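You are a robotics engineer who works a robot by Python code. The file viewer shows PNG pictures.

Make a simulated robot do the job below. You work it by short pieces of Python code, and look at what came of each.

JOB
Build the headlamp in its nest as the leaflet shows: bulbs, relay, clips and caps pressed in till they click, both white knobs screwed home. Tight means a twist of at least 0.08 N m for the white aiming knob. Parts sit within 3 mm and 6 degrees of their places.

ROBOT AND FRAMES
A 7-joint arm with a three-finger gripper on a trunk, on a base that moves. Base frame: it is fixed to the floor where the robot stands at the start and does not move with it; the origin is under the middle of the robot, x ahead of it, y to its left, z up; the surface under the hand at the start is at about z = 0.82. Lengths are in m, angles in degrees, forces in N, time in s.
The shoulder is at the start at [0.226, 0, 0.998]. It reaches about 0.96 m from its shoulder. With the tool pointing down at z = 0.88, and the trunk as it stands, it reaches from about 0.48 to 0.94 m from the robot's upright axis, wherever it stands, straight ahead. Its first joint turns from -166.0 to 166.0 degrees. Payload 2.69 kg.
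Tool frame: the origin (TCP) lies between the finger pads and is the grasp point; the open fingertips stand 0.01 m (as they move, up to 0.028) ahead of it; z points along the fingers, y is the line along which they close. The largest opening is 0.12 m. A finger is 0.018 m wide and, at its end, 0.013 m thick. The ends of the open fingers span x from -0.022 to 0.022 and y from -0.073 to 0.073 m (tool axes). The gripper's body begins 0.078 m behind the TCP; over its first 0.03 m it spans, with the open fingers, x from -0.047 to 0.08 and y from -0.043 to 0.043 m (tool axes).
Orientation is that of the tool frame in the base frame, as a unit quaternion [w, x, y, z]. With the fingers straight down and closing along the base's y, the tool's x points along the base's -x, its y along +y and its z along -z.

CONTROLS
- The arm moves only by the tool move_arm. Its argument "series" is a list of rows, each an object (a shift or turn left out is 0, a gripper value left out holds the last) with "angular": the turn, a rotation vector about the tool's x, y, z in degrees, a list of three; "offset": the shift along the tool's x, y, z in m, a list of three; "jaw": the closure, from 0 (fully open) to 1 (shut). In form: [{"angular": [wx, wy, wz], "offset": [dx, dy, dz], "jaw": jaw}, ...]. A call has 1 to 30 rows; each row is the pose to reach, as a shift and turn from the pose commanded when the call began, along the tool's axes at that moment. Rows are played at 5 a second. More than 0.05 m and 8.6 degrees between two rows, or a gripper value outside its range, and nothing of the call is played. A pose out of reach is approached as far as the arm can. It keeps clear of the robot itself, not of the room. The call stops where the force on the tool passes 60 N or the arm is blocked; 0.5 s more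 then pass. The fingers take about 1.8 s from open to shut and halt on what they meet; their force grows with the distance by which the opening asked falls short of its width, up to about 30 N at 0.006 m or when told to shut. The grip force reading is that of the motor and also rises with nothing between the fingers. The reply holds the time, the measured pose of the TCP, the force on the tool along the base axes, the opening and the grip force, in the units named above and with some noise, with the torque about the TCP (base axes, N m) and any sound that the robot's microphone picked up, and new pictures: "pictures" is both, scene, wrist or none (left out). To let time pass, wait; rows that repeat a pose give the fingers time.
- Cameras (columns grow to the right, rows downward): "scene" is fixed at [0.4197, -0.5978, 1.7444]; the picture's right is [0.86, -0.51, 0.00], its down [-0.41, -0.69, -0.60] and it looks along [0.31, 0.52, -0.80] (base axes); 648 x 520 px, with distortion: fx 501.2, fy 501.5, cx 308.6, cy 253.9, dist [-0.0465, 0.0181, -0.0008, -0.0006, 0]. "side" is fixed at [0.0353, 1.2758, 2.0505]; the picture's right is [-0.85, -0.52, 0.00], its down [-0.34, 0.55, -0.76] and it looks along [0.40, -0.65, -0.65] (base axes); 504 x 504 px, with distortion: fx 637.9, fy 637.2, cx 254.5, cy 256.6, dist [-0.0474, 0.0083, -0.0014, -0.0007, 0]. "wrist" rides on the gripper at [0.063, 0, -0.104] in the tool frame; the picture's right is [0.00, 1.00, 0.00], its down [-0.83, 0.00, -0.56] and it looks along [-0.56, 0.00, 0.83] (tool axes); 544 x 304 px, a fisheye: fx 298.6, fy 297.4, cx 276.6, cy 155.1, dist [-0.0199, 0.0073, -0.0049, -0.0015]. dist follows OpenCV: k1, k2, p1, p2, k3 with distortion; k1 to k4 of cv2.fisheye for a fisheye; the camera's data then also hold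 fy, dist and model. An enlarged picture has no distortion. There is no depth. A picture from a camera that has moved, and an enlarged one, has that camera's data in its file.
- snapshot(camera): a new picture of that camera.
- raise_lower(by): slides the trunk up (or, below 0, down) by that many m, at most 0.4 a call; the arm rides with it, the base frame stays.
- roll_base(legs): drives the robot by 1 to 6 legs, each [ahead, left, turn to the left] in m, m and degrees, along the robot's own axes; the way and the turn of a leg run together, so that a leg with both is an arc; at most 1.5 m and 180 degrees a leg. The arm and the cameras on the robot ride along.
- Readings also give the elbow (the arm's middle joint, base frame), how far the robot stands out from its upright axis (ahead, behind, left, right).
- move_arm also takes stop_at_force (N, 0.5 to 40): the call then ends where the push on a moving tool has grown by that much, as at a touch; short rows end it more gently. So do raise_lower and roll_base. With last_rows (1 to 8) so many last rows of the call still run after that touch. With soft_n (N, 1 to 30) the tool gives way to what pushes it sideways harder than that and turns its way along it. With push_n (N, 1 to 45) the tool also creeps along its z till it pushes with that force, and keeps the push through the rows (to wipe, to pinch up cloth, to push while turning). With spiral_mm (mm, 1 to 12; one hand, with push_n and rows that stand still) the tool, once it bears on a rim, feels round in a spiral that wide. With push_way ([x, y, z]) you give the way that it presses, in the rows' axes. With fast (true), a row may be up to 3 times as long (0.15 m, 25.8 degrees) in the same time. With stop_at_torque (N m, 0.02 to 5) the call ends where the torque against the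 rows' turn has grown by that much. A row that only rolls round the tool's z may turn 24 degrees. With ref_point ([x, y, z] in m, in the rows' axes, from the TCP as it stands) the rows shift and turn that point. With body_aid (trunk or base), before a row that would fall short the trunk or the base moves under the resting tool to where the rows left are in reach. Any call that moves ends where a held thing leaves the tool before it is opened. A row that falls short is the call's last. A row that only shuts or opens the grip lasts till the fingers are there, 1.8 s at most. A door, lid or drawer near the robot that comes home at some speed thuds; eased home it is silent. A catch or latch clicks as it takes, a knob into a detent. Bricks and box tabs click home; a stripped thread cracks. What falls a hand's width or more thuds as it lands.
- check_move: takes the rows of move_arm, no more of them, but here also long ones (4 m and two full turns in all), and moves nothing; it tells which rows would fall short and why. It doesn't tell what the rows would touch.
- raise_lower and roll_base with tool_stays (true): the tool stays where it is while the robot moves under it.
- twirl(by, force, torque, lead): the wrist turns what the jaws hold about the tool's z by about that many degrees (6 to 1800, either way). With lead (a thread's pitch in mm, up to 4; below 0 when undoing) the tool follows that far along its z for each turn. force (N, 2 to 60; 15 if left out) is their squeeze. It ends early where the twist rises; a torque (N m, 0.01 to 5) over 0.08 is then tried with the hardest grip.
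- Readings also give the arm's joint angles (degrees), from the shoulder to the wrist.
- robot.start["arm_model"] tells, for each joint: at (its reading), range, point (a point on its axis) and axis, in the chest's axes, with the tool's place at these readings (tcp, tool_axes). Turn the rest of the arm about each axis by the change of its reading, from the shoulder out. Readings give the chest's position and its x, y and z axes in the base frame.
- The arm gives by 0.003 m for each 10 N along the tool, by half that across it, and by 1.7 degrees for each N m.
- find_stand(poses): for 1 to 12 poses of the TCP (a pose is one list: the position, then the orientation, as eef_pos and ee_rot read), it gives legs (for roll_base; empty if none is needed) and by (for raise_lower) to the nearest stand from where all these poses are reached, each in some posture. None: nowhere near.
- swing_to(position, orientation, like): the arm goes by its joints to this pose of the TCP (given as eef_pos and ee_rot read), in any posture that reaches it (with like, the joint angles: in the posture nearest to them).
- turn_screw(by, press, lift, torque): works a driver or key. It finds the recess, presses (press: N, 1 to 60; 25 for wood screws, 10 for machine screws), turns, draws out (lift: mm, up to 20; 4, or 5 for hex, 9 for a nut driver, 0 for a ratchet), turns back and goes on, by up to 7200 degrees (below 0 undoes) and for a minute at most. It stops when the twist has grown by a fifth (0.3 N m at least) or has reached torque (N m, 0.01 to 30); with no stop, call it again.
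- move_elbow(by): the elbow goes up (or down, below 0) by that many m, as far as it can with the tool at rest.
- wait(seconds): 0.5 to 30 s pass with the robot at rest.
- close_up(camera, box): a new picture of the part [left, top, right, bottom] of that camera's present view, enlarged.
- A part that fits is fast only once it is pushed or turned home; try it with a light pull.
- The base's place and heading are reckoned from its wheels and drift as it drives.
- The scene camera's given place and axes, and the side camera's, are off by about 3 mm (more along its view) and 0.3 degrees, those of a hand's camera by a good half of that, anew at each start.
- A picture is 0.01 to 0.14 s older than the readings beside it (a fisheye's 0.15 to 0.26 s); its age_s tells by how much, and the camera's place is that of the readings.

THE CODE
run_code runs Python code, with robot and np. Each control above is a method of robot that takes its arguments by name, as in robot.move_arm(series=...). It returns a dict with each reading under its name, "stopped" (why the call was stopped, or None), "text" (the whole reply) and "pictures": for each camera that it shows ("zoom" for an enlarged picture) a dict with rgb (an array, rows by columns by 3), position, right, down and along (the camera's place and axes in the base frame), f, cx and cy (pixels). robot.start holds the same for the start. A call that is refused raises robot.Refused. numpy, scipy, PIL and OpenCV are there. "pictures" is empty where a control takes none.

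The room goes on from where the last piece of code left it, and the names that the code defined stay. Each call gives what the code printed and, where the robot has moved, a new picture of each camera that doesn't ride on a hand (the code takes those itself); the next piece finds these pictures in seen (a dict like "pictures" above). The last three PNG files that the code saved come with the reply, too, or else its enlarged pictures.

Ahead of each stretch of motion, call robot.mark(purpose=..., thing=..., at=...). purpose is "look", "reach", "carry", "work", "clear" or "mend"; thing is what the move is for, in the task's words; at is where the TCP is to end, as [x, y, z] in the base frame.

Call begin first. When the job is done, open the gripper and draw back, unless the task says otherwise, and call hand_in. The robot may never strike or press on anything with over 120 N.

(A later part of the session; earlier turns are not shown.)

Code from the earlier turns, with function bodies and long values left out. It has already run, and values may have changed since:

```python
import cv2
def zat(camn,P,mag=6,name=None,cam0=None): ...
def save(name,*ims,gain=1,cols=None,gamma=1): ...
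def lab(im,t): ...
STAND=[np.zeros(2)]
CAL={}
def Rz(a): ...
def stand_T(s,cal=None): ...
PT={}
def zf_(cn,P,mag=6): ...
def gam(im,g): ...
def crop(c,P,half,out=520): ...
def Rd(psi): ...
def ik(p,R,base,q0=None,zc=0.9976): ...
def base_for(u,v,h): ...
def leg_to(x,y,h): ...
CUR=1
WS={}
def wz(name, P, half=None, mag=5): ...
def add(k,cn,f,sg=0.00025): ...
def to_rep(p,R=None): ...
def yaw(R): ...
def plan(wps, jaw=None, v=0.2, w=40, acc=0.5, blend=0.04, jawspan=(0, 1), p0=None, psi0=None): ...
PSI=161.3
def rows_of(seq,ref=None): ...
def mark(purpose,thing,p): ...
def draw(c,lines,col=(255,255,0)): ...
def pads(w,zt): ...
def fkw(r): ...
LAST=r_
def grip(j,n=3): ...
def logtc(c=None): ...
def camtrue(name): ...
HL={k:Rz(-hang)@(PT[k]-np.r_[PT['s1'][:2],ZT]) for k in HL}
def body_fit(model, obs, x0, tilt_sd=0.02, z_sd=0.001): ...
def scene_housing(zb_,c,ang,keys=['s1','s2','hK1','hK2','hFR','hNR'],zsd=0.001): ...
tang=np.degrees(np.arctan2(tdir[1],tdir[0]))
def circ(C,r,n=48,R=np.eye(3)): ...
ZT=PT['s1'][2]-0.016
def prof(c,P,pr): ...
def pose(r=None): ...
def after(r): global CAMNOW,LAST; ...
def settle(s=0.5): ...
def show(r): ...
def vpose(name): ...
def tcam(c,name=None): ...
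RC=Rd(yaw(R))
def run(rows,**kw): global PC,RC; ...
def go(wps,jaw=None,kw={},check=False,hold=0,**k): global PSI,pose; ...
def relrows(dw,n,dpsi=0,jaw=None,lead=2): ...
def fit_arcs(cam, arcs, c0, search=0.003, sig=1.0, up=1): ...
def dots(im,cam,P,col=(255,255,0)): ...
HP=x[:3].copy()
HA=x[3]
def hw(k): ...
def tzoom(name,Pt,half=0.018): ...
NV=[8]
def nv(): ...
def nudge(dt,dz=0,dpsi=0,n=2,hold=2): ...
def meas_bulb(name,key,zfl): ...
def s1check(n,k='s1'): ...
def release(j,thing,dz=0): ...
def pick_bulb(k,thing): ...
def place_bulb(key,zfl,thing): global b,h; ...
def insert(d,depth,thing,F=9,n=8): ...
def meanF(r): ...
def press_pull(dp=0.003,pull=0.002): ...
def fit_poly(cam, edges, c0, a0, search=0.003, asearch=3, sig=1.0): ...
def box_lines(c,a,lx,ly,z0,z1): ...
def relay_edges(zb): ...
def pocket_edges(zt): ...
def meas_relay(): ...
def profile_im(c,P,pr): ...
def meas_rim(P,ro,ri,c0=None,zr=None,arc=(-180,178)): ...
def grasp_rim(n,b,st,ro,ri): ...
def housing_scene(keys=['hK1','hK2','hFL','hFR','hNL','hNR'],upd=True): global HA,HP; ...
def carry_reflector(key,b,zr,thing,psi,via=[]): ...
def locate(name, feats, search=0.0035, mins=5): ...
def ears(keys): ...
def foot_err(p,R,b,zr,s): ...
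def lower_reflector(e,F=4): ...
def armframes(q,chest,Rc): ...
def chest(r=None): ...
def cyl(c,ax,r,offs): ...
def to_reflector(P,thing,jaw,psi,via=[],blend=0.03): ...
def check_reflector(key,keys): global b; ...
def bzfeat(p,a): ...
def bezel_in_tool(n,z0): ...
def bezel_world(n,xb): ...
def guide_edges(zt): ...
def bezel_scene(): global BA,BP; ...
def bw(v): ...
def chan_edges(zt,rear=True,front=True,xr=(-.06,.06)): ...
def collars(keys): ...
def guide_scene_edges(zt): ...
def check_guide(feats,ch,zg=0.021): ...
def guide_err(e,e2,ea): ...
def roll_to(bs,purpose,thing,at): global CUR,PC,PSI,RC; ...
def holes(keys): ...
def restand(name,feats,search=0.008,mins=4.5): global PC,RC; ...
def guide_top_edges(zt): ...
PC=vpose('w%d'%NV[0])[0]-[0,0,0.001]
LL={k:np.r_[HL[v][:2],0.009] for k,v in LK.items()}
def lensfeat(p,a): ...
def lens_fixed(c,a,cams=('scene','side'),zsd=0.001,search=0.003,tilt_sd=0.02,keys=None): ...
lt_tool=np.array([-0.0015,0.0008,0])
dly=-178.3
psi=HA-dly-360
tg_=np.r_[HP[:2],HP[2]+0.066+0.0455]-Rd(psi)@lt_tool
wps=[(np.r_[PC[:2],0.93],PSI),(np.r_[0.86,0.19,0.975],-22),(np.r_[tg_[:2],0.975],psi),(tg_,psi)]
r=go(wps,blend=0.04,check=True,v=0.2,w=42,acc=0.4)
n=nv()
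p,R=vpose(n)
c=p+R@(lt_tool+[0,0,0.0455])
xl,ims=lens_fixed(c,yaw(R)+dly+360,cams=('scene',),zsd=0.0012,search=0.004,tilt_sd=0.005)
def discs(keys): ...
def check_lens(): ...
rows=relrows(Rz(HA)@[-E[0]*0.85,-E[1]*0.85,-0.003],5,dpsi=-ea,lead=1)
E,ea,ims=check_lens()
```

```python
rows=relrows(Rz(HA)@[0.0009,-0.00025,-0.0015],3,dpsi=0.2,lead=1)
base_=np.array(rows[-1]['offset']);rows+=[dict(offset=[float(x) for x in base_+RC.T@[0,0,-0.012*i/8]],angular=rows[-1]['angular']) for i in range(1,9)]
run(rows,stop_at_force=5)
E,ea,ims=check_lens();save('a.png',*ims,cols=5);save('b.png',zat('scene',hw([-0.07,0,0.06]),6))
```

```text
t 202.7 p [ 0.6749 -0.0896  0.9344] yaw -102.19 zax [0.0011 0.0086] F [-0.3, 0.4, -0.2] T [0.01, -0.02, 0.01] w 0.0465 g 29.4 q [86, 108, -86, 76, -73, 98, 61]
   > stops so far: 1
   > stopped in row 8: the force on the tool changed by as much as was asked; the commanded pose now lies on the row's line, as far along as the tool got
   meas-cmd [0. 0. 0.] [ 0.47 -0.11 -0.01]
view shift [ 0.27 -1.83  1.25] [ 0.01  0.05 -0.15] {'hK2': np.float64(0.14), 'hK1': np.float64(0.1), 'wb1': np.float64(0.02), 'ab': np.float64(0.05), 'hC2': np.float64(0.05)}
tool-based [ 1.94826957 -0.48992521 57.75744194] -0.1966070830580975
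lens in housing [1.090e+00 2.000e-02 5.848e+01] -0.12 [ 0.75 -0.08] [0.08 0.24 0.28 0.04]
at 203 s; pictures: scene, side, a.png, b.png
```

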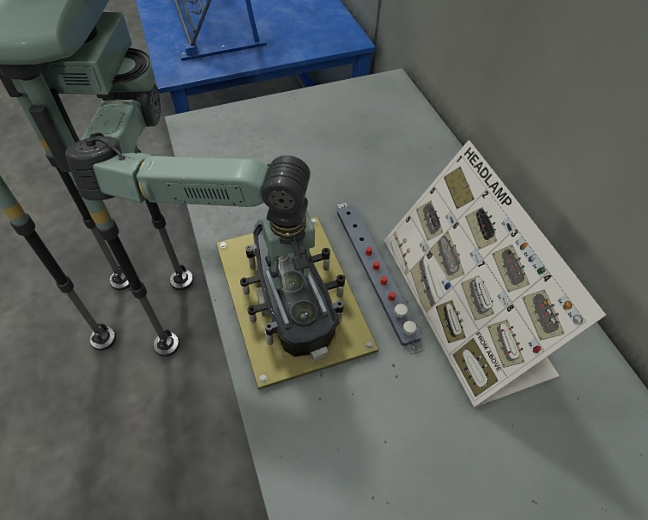

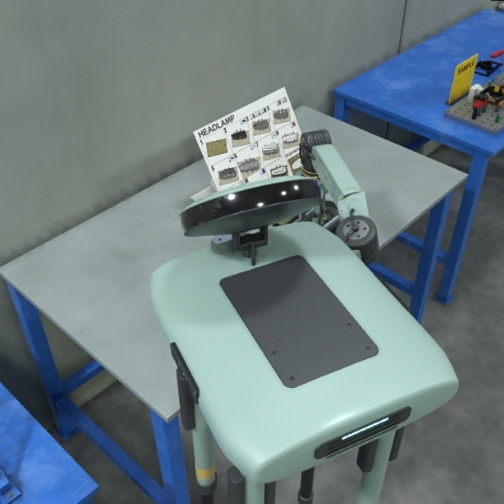

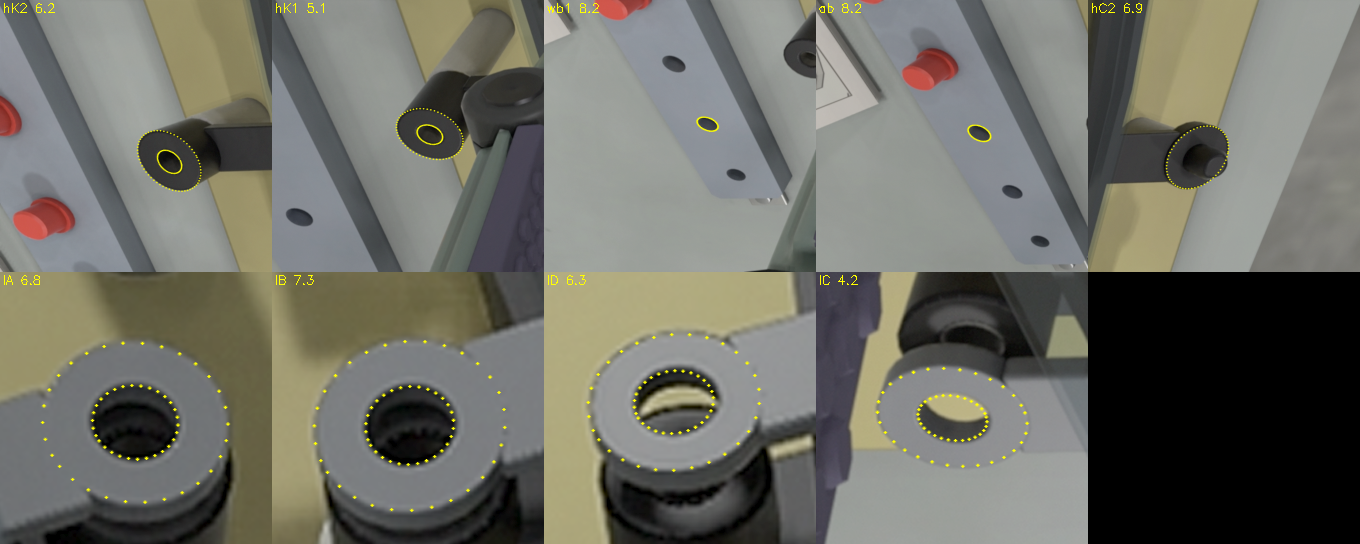

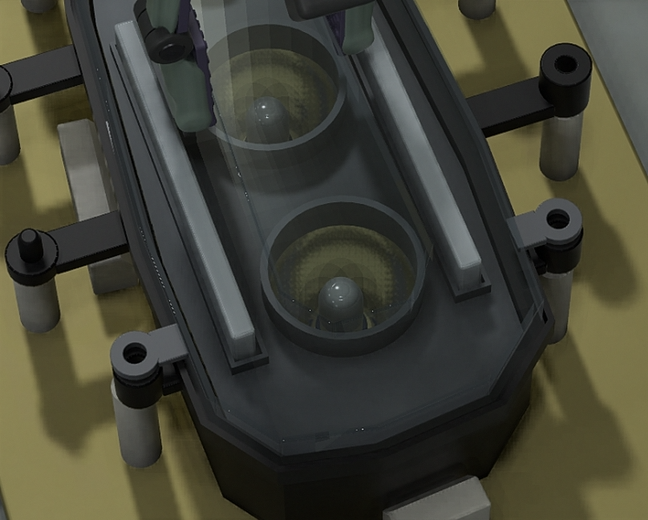

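```python
rows=relrows(Rz(HA)@[-0.0011,0,0.0003],3,lead=1)
base_=np.array(rows[-1]['offset']);rows+=[dict(offset=[float(x) for x in base_+RC.T@[0,0,-0.008*i/6]]) for i in range(1,7)]
run(rows,stop_at_force=5)
E,ea,ims=check_lens();save('a.png',*ims,cols=5);save('b.png',zat('scene',hw([-0.07,0,0.06]),6))
```

```text
t 204.9 p [ 0.6737 -0.0907  0.9308] yaw -102.13 zax [-0.0012 -0.0031] F [0.4, -0.3, 0.1] T [-0.19, 0.12, -0.02] w 0.0465 g 29.2 q [86, 108, -87, 77, -73, 97, 62]
   > stops so far: 1
   > stopped in row 9: the force on the tool changed by as much as was asked; the commanded pose now lies on the row's line, as far along as the tool got
   meas-cmd [0. 0. 0.] [-0.27  0.04  0.05]
view shift [ 0.93 -2.62  2.08] [-0.12  0.13 -0.18] {'hK2': np.float64(0.12), 'hK1': np.float64(0.14), 'wb1': np.float64(0.04), 'ab': np.float64(0.07), 'hC2': np.float64(0.05)}
tool-based [-0.67316793 -0.23108177 54.92009538] -0.16401391889127126
lens in housing [-0.88  0.07 54.64] -0.06 [-0.05  0.06] [0.1  0.1  0.12 0.13]
at 205 s; pictures: scene, side, a.png, b.png
```

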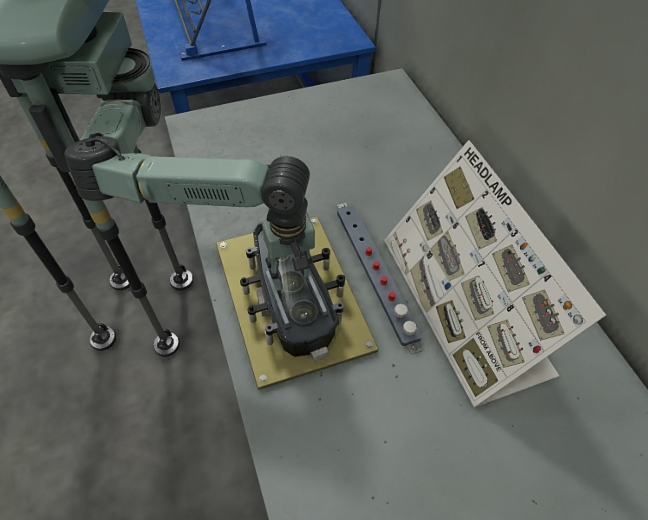

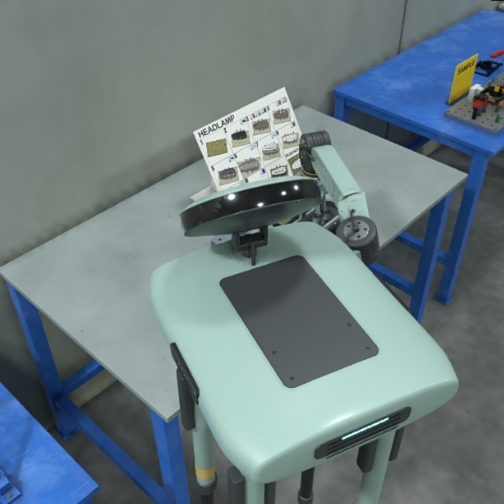

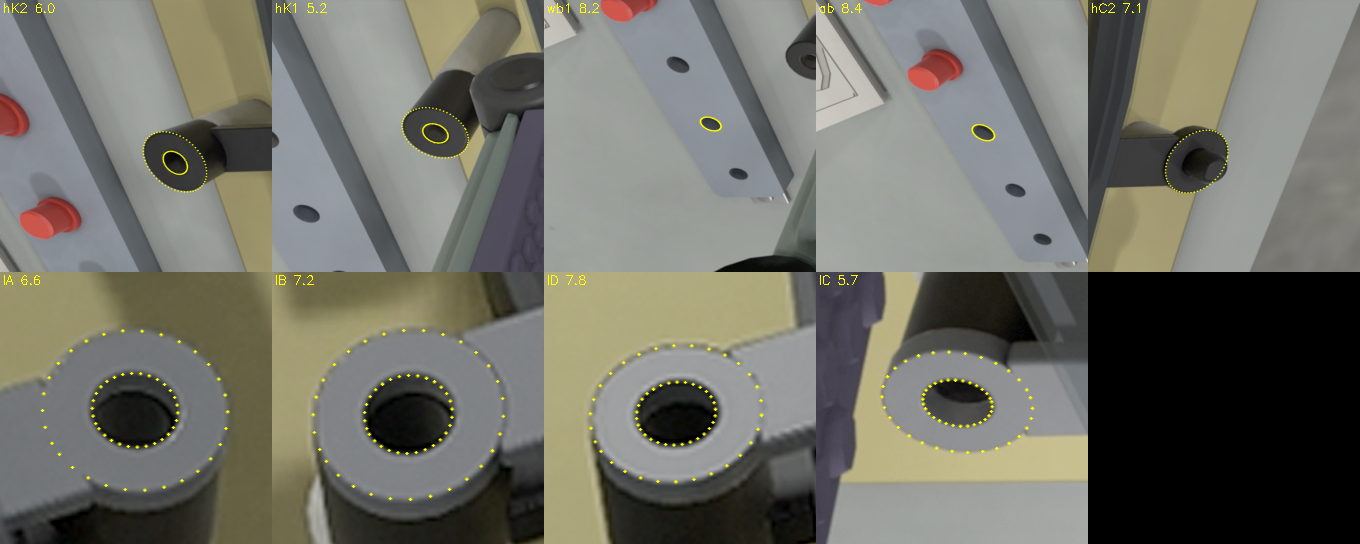

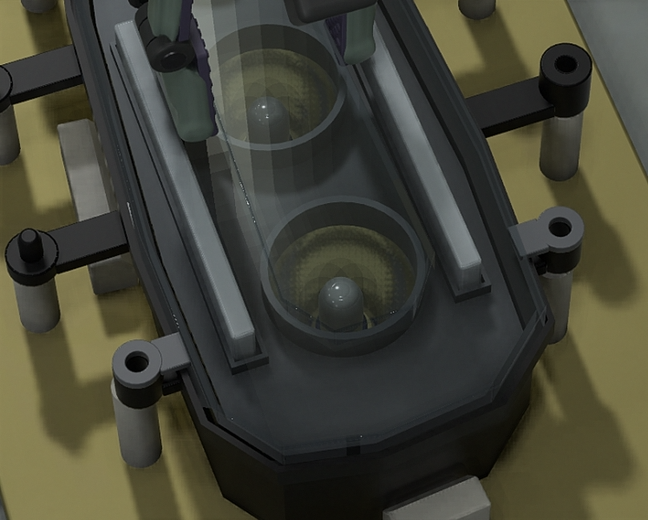

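```python
housing_scene(['hK1','hK2'],upd=False)
xl,ims=lens_fixed(hw([0,0,0.0542]),HA,cams=('scene',),zsd=1e-5,search=0.002,tilt_sd=1e-4,keys=['lA','lB','lD'])
print('lens in housing',Rz(-HA)@(xl[:3]-HP)*1000,xl[3]-HA)
ims=[]
for k in['hFR','hNR','hNL']:
    P=hw(k);z=crop(zf_('scene',P),P,32,400);ims+=[draw(dict(z,rgb=gam(z['rgb'],.6)),[circ(P+[0,0,0.003],0.0078),circ(P-[0,0,0.013],0.0078)])]
save('a.png',*ims)
```

```text
housing [ 0.6739 -0.0911  0.8325] 79.51 [0.01 0.01]
lens [ 0.6738 -0.0917  0.8867] 79.52 [ 0. -0.] [0.07 0.11 0.1 ]
lens in housing [-5.43791009e-01 -1.28705054e-02  5.42000703e+01] -0.03839502206588463
at 205 s; pictures: a.png
```

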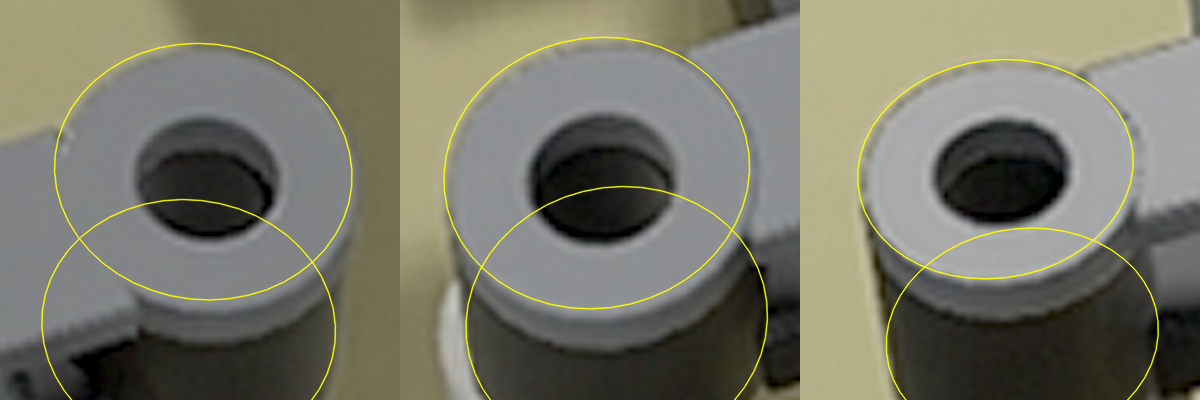

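```python
PC=vpose('w%d'%NV[0])[0].copy()
release(0.535,'lens',0.0003)
psi=tang-180
hov=np.r_[PT['cl0'][:2],0.94]
mark('reach','clip',np.r_[hov[:2],0.871])
r=go([(np.r_[PC[:2],0.97],PSI),(hov+[0,0,0.015],psi)],jaw=0.79,jawspan=(0.4,0.9),blend=0.03,check=True)
assert r is not None
bs=base_for(.29,.12,-20);print(bs)
for nm,P in[('cl0',PT['cl0']+[0,0,.02]),('kn1',PT['kn1']+[0,0,.02]),('NL',hw('hNL')+[0,0,0.04]),('C1',hw('hC1')+[0,0,0.04]),('C2hi',hw('hC2')+[0,0,0.08]),('NR',hw('hNR')+[0,0,0.04]),('K1',hw('hK1')+[0,0,0.04]),('cap1',PT['cap1']+[0,0,.02])]:
    q,e,pts=ik(P,Rd(psi),bs,np.array([60,104,-80,105,-72,98,120.]));print(nm,q.round(0),round(e,1),pts[3].round(2))
```

```text
t 206.0 p [ 0.6745 -0.0904  0.9331] yaw -102.18 zax [0.0035 0.0039] F [0.9, 0.0, 0.2] T [0.02, 0.0, 0.03] w 0.0555 g 0.0 q [86, 108, -87, 77, -73, 97, 61]
   > stops so far: 1
   meas-cmd [-0.2  2.8  0.5] [ 0.17 -0.24 -0.01]
8 every row is in reach
t 208.0 p [ 0.8804 -0.0778  0.953 ] yaw -102.04 zax [0.0015 0.0036] F [0.8, 0.4, -0.6] T [0.0, 0.01, 0.03] w 0.0251 g 0.1 q [56, 109, -91, 55, -74, 100, 69]
   > stops so far: 1
   meas-cmd [-0.3  1.9 -2. ] [ 0.21 -0.09 -0.2 ]
[  0.09715801   0.13510019 -20.        ]
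cl0 [ 34. 110. -98.  80. -69.  86. 126.] 0.0 [ 0.54 -0.19  1.12]
kn1 [  46.  109. -101.   67.  -68.   88.  100.] 0.0 [ 0.48 -0.24  1.11]
NL [ 59. 112. -69. 130. -60.  91. 157.] 0.0 [ 0.4  -0.26  1.14]
C1 [ 73. 112. -68. 135. -60.  89. 148.] 0.0 [ 0.32 -0.27  1.14]
C2hi [ 84. 111. -64. 130. -57.  95. 134.] 0.0 [ 0.26 -0.27  1.14]
NR [ 87. 111. -71. 125. -62.  92. 124.] 0.0 [ 0.24 -0.27  1.14]
K1 [ 49. 112. -82. 101. -67.  93. 136.] 0.0 [ 0.46 -0.24  1.13]
cap1 [ -12.  124. -108.   97.  -50.   71.  172.] 50.0 [0.61 0.05 1.19]
at 208 s; pictures: scene, side
```

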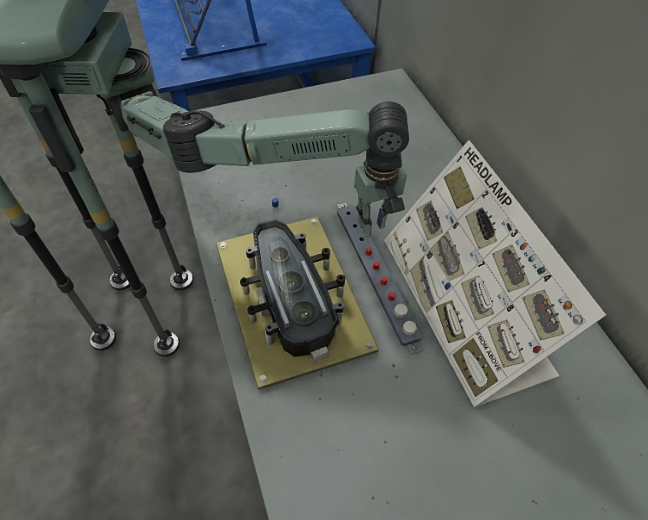

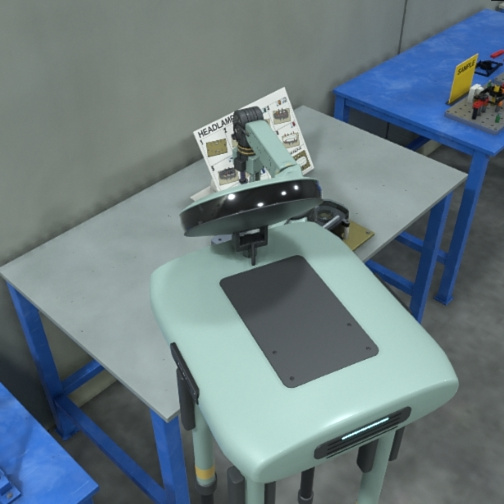

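```python
def roll_stay(bs):
    global CUR,PC,RC
    Rs,ts=stand_T(CUR);rep=Rs.T@(np.r_[bs[:2],0]-ts);lg=leg_to(rep[0],rep[1],bs[2]-yaw(Rs));print('leg',lg)
    r=robot.roll_base(legs=[lg],tool_stays=True);c=np.array(r['robot x, y, heading'][:2])
    STAND.append(c);CUR+=1;CAL[('st',CUR)]=np.r_[(Rs@np.r_[c,0]+ts)[:2]-c,np.radians(yaw(Rs))]
    after(r);print(r['robot x, y, heading']);settle(0.5)
    RC=Rd(yaw(pose()[1]));PC=pose()[0].copy()
roll_stay(bs)
n=nv()
def clips(keys): return [(k,PT[k],[(0.0064,0)]) for k in keys]
ims=restand(n,ears(['hK1','hK2'])+holes(['wb0','wb1','ab'])+clips(['cl0','cl1']),search=0.012,mins=4.3)
save('a.png',*ims);save('b.png',cv2.resize(WS[n]['rgb'],None,fx=2,fy=2))
```

```text
leg [-0.03633142882740689, -0.5458763544691774, 13.17297868830207]
t 219.2 p [ 0.8803 -0.0741  0.9517] yaw -102.15 zax [ 0.0022 -0.0039] F [-0.4, 1.0, 0.3] T [0.03, -0.02, 0.01] w 0.0251 g 0.0 q [33, 114, -92, 75, -66, 94, 124]
   > stops so far: 1
[0.0988, 0.1373, -19.5]
t 219.7 p [ 0.8803 -0.074   0.9517] yaw -102.13 zax [ 0.0023 -0.0039] F [-0.7, 0.9, -0.1] T [-0.03, -0.01, 0.03] w 0.0251 g 0.1 q [33, 114, -92, 75, -66, 94, 124]
   > mean force: [0.53, -0.04, 0.25]
   > stops so far: 1
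shift [ 0.69 -4.94  1.58] [ 0.04 -0.   -0.3 ] {'hK1': 0.05, 'wb0': 0.15, 'wb1': 0.09, 'ab': 0.08, 'cl0': 0.04, 'cl1': 0.13}
stand [ 0.0024605   0.00572137 -0.01168222]
at 220 s; pictures: scene, side, a.png, b.png
```

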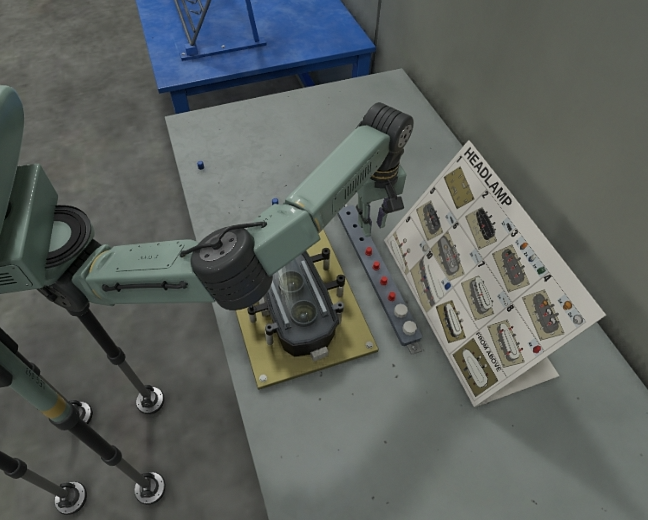

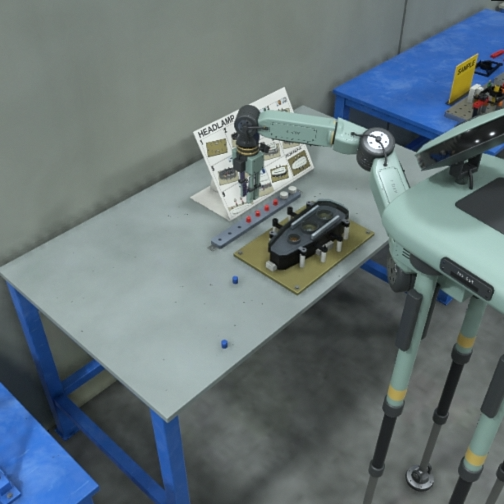

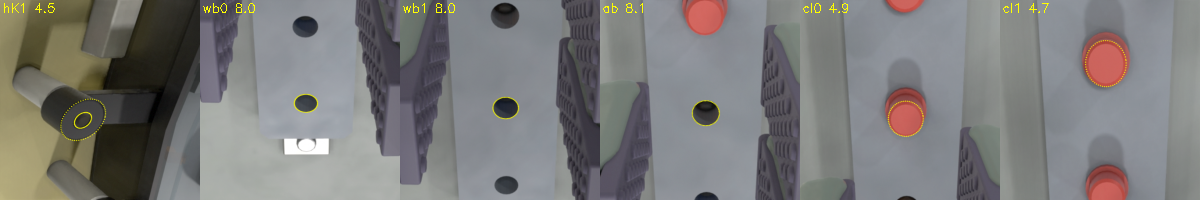

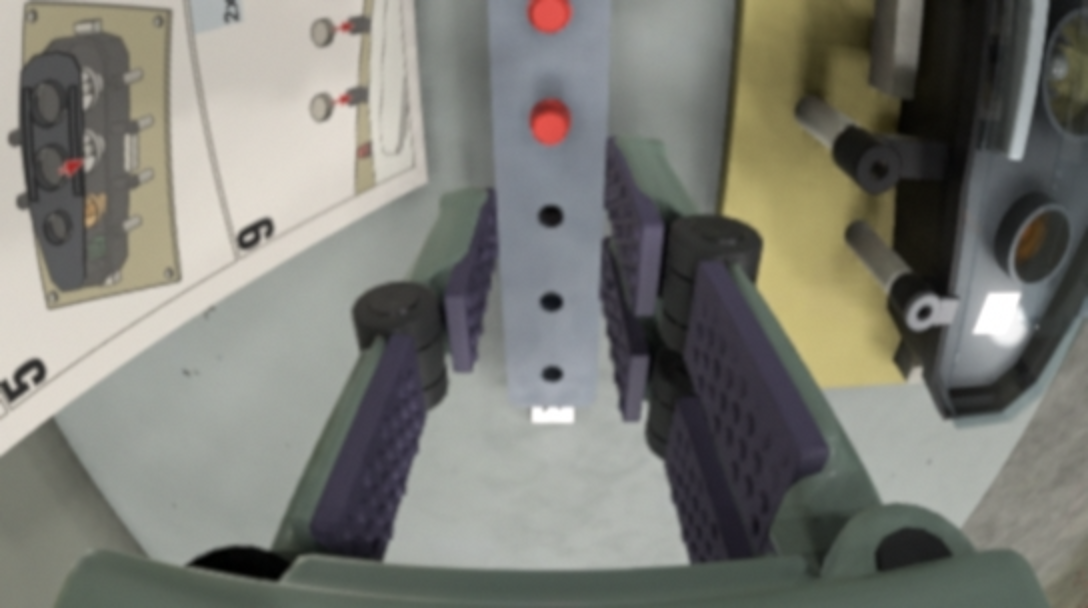

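```python
psi=tang-180;GC=np.array([-0.001,0.0012,0])
tg_=np.r_[PT['cl0'][:2],ZT+0.029+0.035]-Rd(psi)@GC
go([(tg_,psi)],hold=2,v=0.12)
n=nv();ims=locate(n,holes(['wb0','wb1','ab'])+clips(['cl0','cl1']),mins=4.3)
p,R=vpose(n);print(R.T@(PT['cl0']-p))
pr=[(0.008,0.014),(0.008,0.017),(0.0065,0.017),(0.0065,0.028),(0.0055,0.029)]
P=PT['cl0'];save('a.png',profile_im(crop(wz(n,P,half=0.015),P-[0,0,0.007],110),P,pr),profile_im(crop(zf_('scene',PT['cl1']),PT['cl1']-[0,0,0.007],40),PT['cl1'],pr),profile_im(crop(zf_('side',PT['cl2']),PT['cl2']-[0,0,0.007],30),PT['cl2'],pr))
xl,ims=lens_fixed(hw([0,0,0.0542]),HA,zsd=0.002,search=0.002,tilt_sd=0.01);print('lens in housing',Rz(-HA)@(xl[:3]-HP)*1000,xl[3]-HA)
save('b.png',*ims,cols=4);save('c.png',zat('side',hw([0.05,0,0.05])),gamma=.7)
```

```text
t 221.1 p [ 0.8837 -0.0817  0.8833] yaw -102.02 zax [ 0.0016 -0.003 ] F [-0.1, 0.1, 0.6] T [0.01, -0.01, -0.01] w 0.0251 g 0.0 q [34, 110, -96, 79, -70, 88, 126]
   > mean force: [0.44, -0.24, -0.42]
   > stops so far: 1
   meas-cmd [ 2.  -0.7 -1.1] [-0.17 -0.09 -0.18]
view shift [-1.2   0.5   1.25] [0.09 0.   0.08] {'wb0': np.float64(0.05), 'wb1': np.float64(0.03), 'ab': np.float64(0.02), 'cl0': np.float64(0.02), 'cl1': np.float64(0.04)}
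[-0.00109714  0.00212397  0.03630861]
lens [ 0.6742 -0.0912  0.8865] 79.51 [-0.  0.] [0.05 0.11 0.07 0.1  0.05 0.06]
lens in housing [ 0.06328887 -0.29721987 54.03408702] -0.044148996410186214
at 221 s; pictures: scene, side, a.png, b.png, c.png
```

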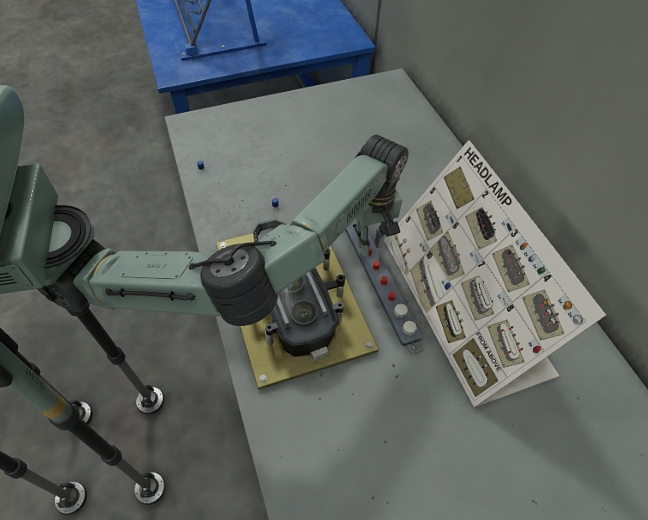

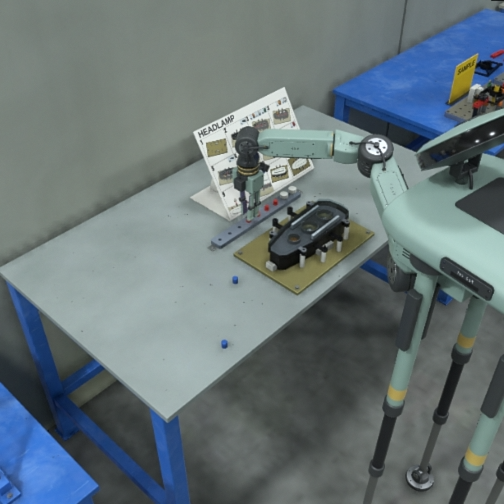

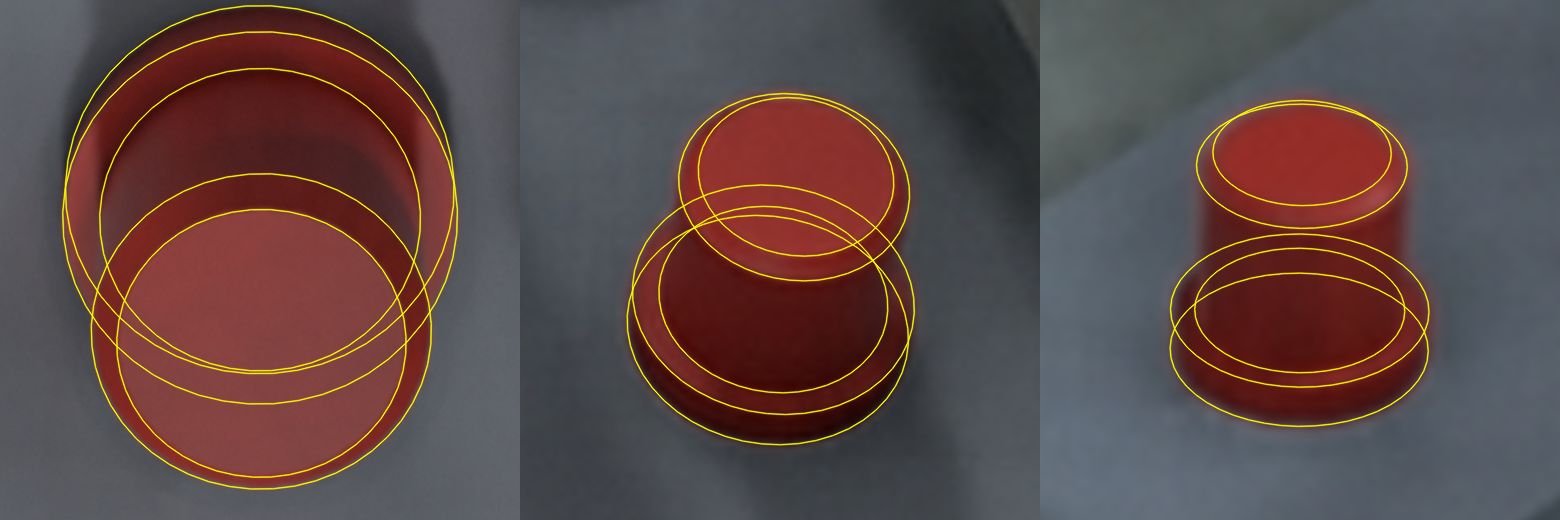

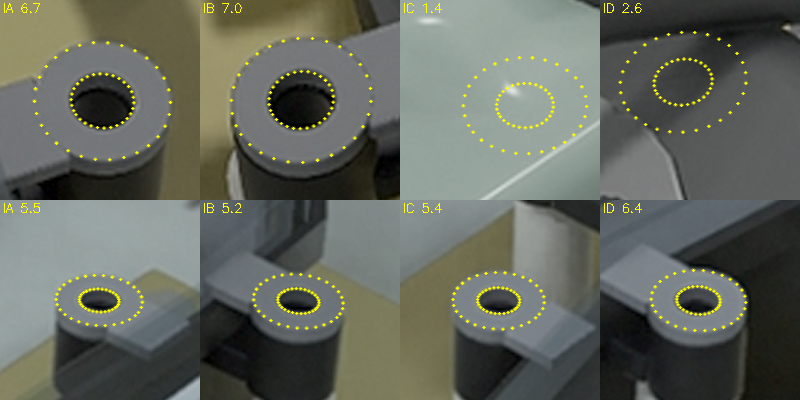

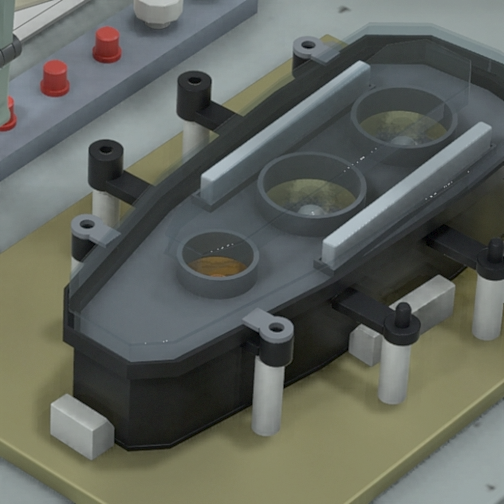

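```python
LPn=xl[:3].copy();LAn=xl[3]
def lw(k): return LPn+Rz(LAn)@LL[k]
def grasp_clip(n,k):
    p,R=vpose(n);st=R.T@(np.r_[PT[k][:2],ZT+0.029]-p);dw=R@np.r_[(st[:2]-GC[:2])*0.8,0];dw[2]=-(st[2]-0.0205)
    run(relrows(dw,4));grip(1.0)
    return clip_in_tool(nv())
def clip_in_tool(n,zt=0.0205):
    z=tzoom(n,[0,0.001,zt+0.008],0.016)
    b,sb,A=fit_arcs(z,[(0.008,zt+0.015,-50,50),(0.0055,zt,-180,178),(0.0064,zt+0.001,130,230)],GC,0.002)
    b1,s1_,_=fit_arcs(z,[(0.008,zt+0.015,-50,50)],b,0.0015);b2,s2_,_=fit_arcs(z,[(0.0055,zt,-180,178),(0.0064,zt+0.001,130,230)],b,0.0015)
    print('clip',(b*1000).round(2),round(sb,1),'flange',(b1*1000).round(2),'top',(b2*1000).round(2));return b,dots(z['rgb'],z,A)
def carry_clip(k,b,psi):
    h_=lw(k);tg_=np.r_[h_[:2],h_[2]+0.0355+0.0165]-Rd(psi)@np.r_[b,0]
    mark('carry','clip',np.r_[tg_[:2],h_[2]+0.0355])
    zt=0.975
    r=go([(np.r_[PC[:2],zt-0.02],PSI),(np.r_[tg_[:2],zt],psi),(tg_,psi)],blend=0.025,hold=3,acc=0.35,check=True);assert r is not None
b,im=grasp_clip(n,'cl0')
assert 0.009<LAST['gripper_width']<0.0135
carry_clip('lC',b,psi)
n=nv();b,im2=clip_in_tool(n);h_=lw('lC')
save('a.png',im,im2,tzoom(n,[0,0,0.04],0.03),cols=3);save('b.png',crop(zf_('scene',h_),h_+[0,0,0.012],60),crop(zf_('side',h_),h_+[0,0,0.012],50),gamma=0.7)
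```

```text
t 222.3 p [ 0.8824 -0.0796  0.869 ] yaw -101.96 zax [ 0.0034 -0.0028] F [-0.2, -1.1, -0.4] T [-0.05, -0.05, -0.01] w 0.0251 g 0.1 q [34, 109, -97, 81, -70, 87, 126]
   > stops so far: 1
   meas-cmd [ 1.1  1.2 -0.6] [-0.13 -0.18 -0.09]
t 223.7 p [ 0.8825 -0.0799  0.8689] yaw -101.97 zax [ 0.0041 -0.0035] F [0.5, 0.2, -0.8] T [-0.03, -0.03, -0.01] w 0.0114 g 30.2 q [34, 109, -97, 81, -70, 87, 126]
   > mean force: [0.43, -0.37, -0.01]
   > stops so far: 1
   meas-cmd [ 0.9  0.7 -0.5] [-0.15 -0.19 -0.09]
clip [-1.43  1.31] 6.3 flange [-1.46  1.25] top [-1.44  1.31]
13 every row is in reach
t 226.4 p [ 0.7536 -0.0032  0.9462] yaw -101.97 zax [ 0.0025 -0.0032] F [-0.3, 0.0, 0.8] T [-0.01, 0.02, 0.0] w 0.0114 g 29.8 q [47, 113, -78, 108, -65, 94, 146]
   > mean force: [-0.07, 0.15, -0.22]
   > stops so far: 1
   meas-cmd [ 0.7  0.3 -1.2] [-0.18 -0.14 -0.13]
clip [-1.41  1.31] 7.6 flange [-1.51  1.27] top [-1.39  1.31]
at 226 s; pictures: scene, side, a.png, b.png
```

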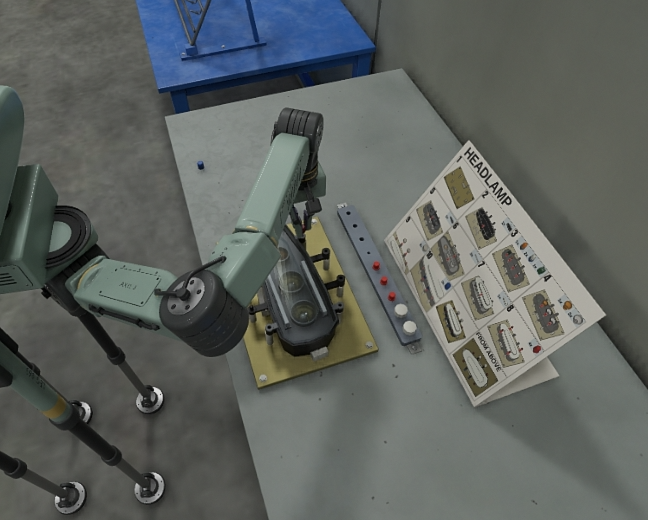

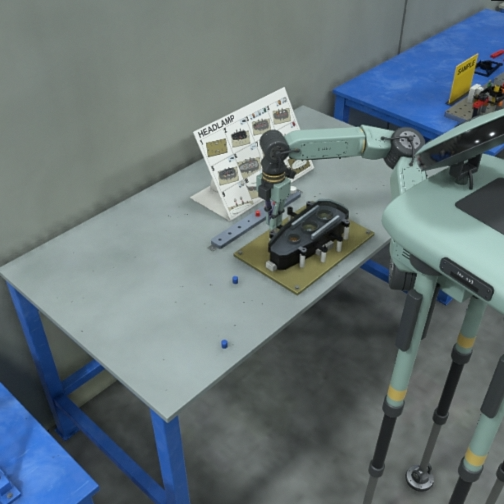

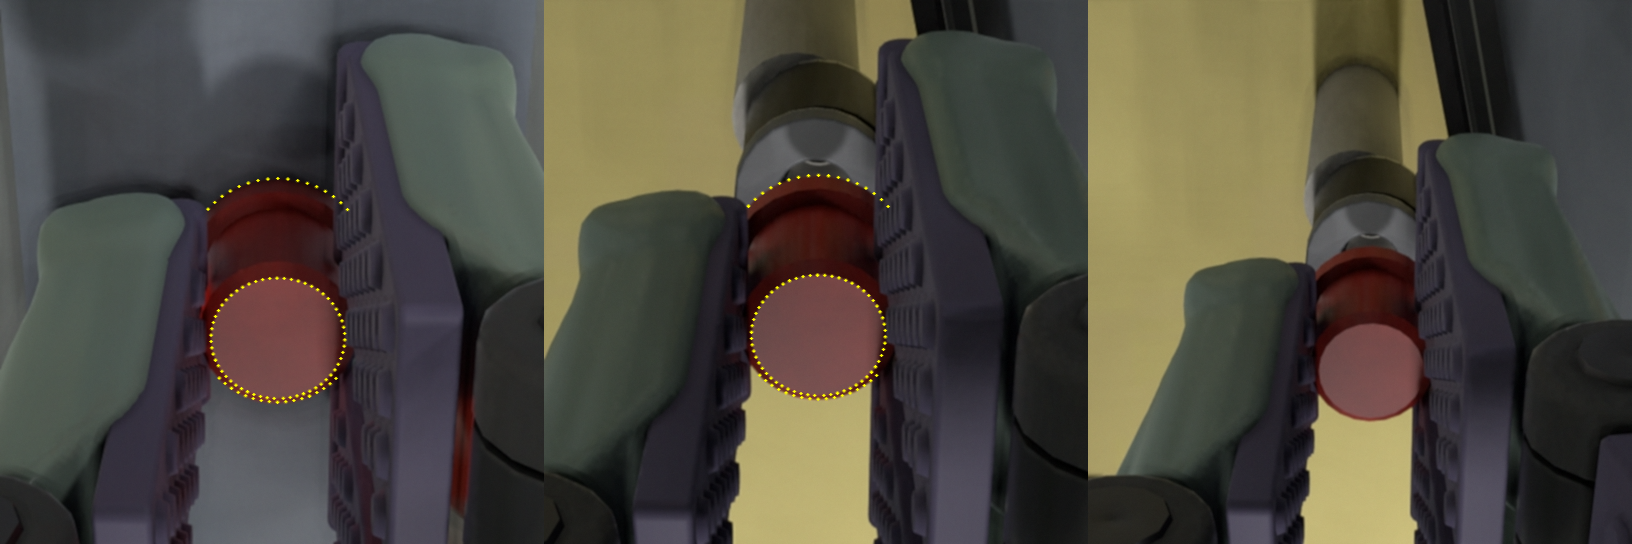

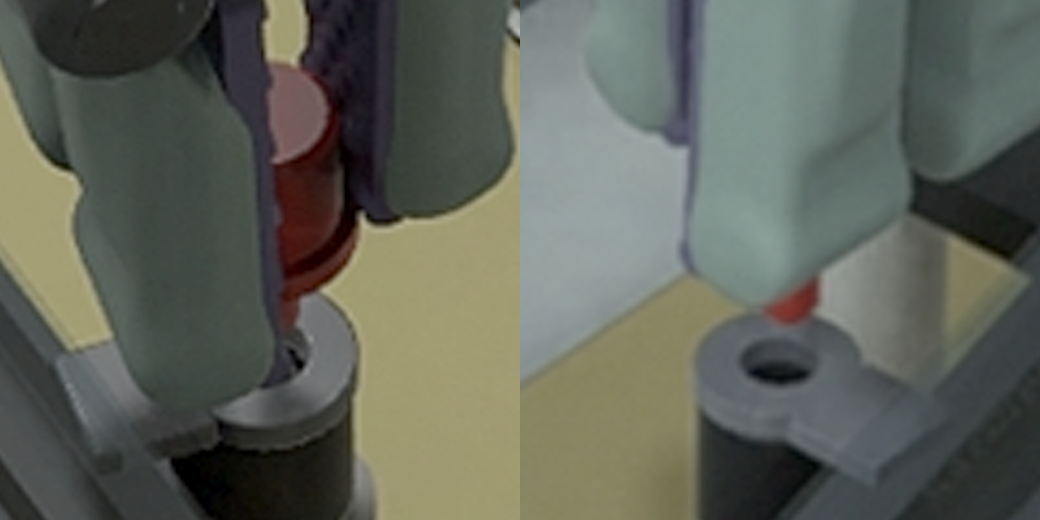

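```python
def allfeats(): return ears(['hK1','hK2'])+discs(['hC1','hC2'])+holes(['wb0','wb1','ab'])
def check_clip(k,feats=None):
    n=nv();ims=locate(n,feats or allfeats(),mins=4.8,search=0.004);b,im=clip_in_tool(n)
    p,R=vpose(n);st=R.T@(lw(k)-p);z=tzoom(n,[0,0.001,0.04],0.02)
    h,sh,A=fit_arcs(z,[(0.0078,st[2]+0.003,-70,45,0),(0.0078,st[2],-70,45,0),(0.0037,st[2],-35,35,0)],st,0.002)
    gap=st[2]-0.0355;print('tab',(h*1000).round(2),round(sh,1),'pred',(st*1000).round(2),'d',((h-b)*1000).round(2),'flange gap',round(gap*1000,1))
    return b,h,gap,ims+[dots(gam(z['rgb'],.7),z,A)],p+R@np.r_[b,0.0355]
b,h,gap,ims,B=check_clip('lC')
zs=crop(zf_('side',h_),h_+[0,0,0.008],35)
save('a.png',*ims[:-1]);save('b.png',ims[-1],draw(zs,[circ(B-[0,0,0.009],0.003),circ(B-[0,0,0.01],0.002),circ(h_,0.0037)]))
```

```text
view shift [-1.41 -1.22  2.02] [-0.01  0.06  0.01] {'hC1': np.float64(0.08), 'wb0': np.float64(0.06), 'wb1': np.float64(0.03), 'ab': np.float64(0.07)}
clip [-1.41  1.31] 7.5 flange [-1.51  1.27] top [-1.39  1.31]
tab [-2.27  1.11] 5.2 pred [-2.59  0.94 52.76] d [-0.86 -0.2 ] flange gap 17.3
at 226 s; pictures: a.png, b.png
```

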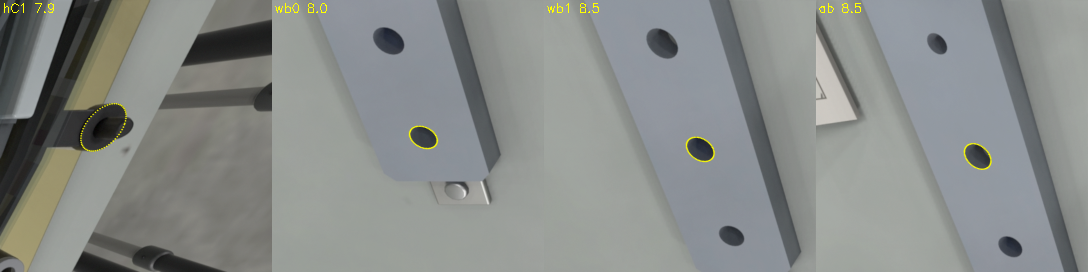

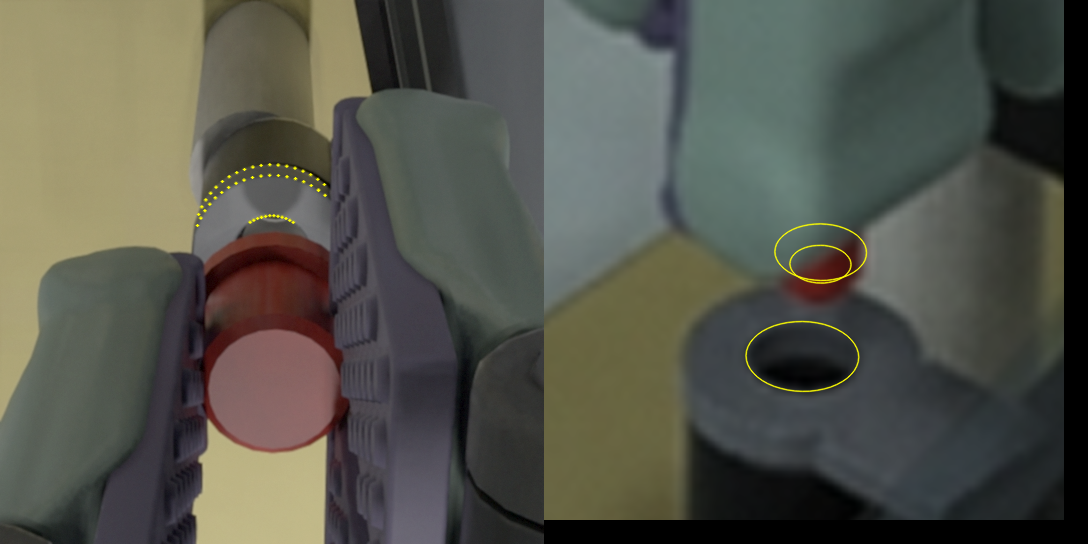

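```python
def press_clip(k,d,gap,F=8):
    p,R=pose();dl=R@np.r_[d*0.85,0];dl[2]=0;mark('work','clip',p+dl-[0,0,gap])
    rows=relrows(dl+[0,0,-0.003],3,lead=1);base_=np.array(rows[-1]['offset']);m=9
    rows+=[dict(offset=[float(x) for x in base_+RC.T@[0,0,-(gap+0.0005)*i/m]]) for i in range(1,m+1)]
    return run(rows,stop_at_force=F)
def clip_state(k):
    n=nv();locate(n,allfeats(),mins=4.8,search=0.004);b,im=clip_in_tool(n);p,R=vpose(n);st=R.T@(lw(k)-p);print('flange gap',round((st[2]-0.0355)*1000,1),'d',((st[:2]-b)*1000).round(2))
    h_=lw(k);save('a.png',tzoom(n,[0,0.001,0.03],0.02),crop(zf_('scene',h_),h_+[0,0,0.006],50),crop(zf_('side',h_),h_+[0,0,0.006],45),gamma=0.7);return n,st[2]-0.0355
r=press_clip('lC',h-b,gap)
n,g_=clip_state('lC')
```

```text
t 229.6 p [ 0.754  -0.0026  0.9295] yaw -101.92 zax [ 0.0011 -0.0022] F [-1.8, 0.5, 1.2] T [0.0, 0.02, -0.04] w 0.0114 g 30.1 q [47, 112, -80, 109, -66, 92, 146]
   > heard: snap
   > stops so far: 1
   > stopped in row 12: the force on the tool changed by as much as was asked; the commanded pose now lies on the row's line, as far along as the tool got
   meas-cmd [0. 0. 0.] [-0.1  -0.04 -0.06]
view shift [-1.3  -1.21  2.11] [-0.02  0.08  0.02] {'hC1': np.float64(0.09), 'wb0': np.float64(0.08), 'wb1': np.float64(0.02), 'ab': np.float64(0.1)}
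clip [-1.31  1.32] 7.4 flange [-0.    1.04] top [-1.29  1.31]
flange gap 0.6 d [-0.6  -0.07]
at 230 s; pictures: scene, side, a.png
```

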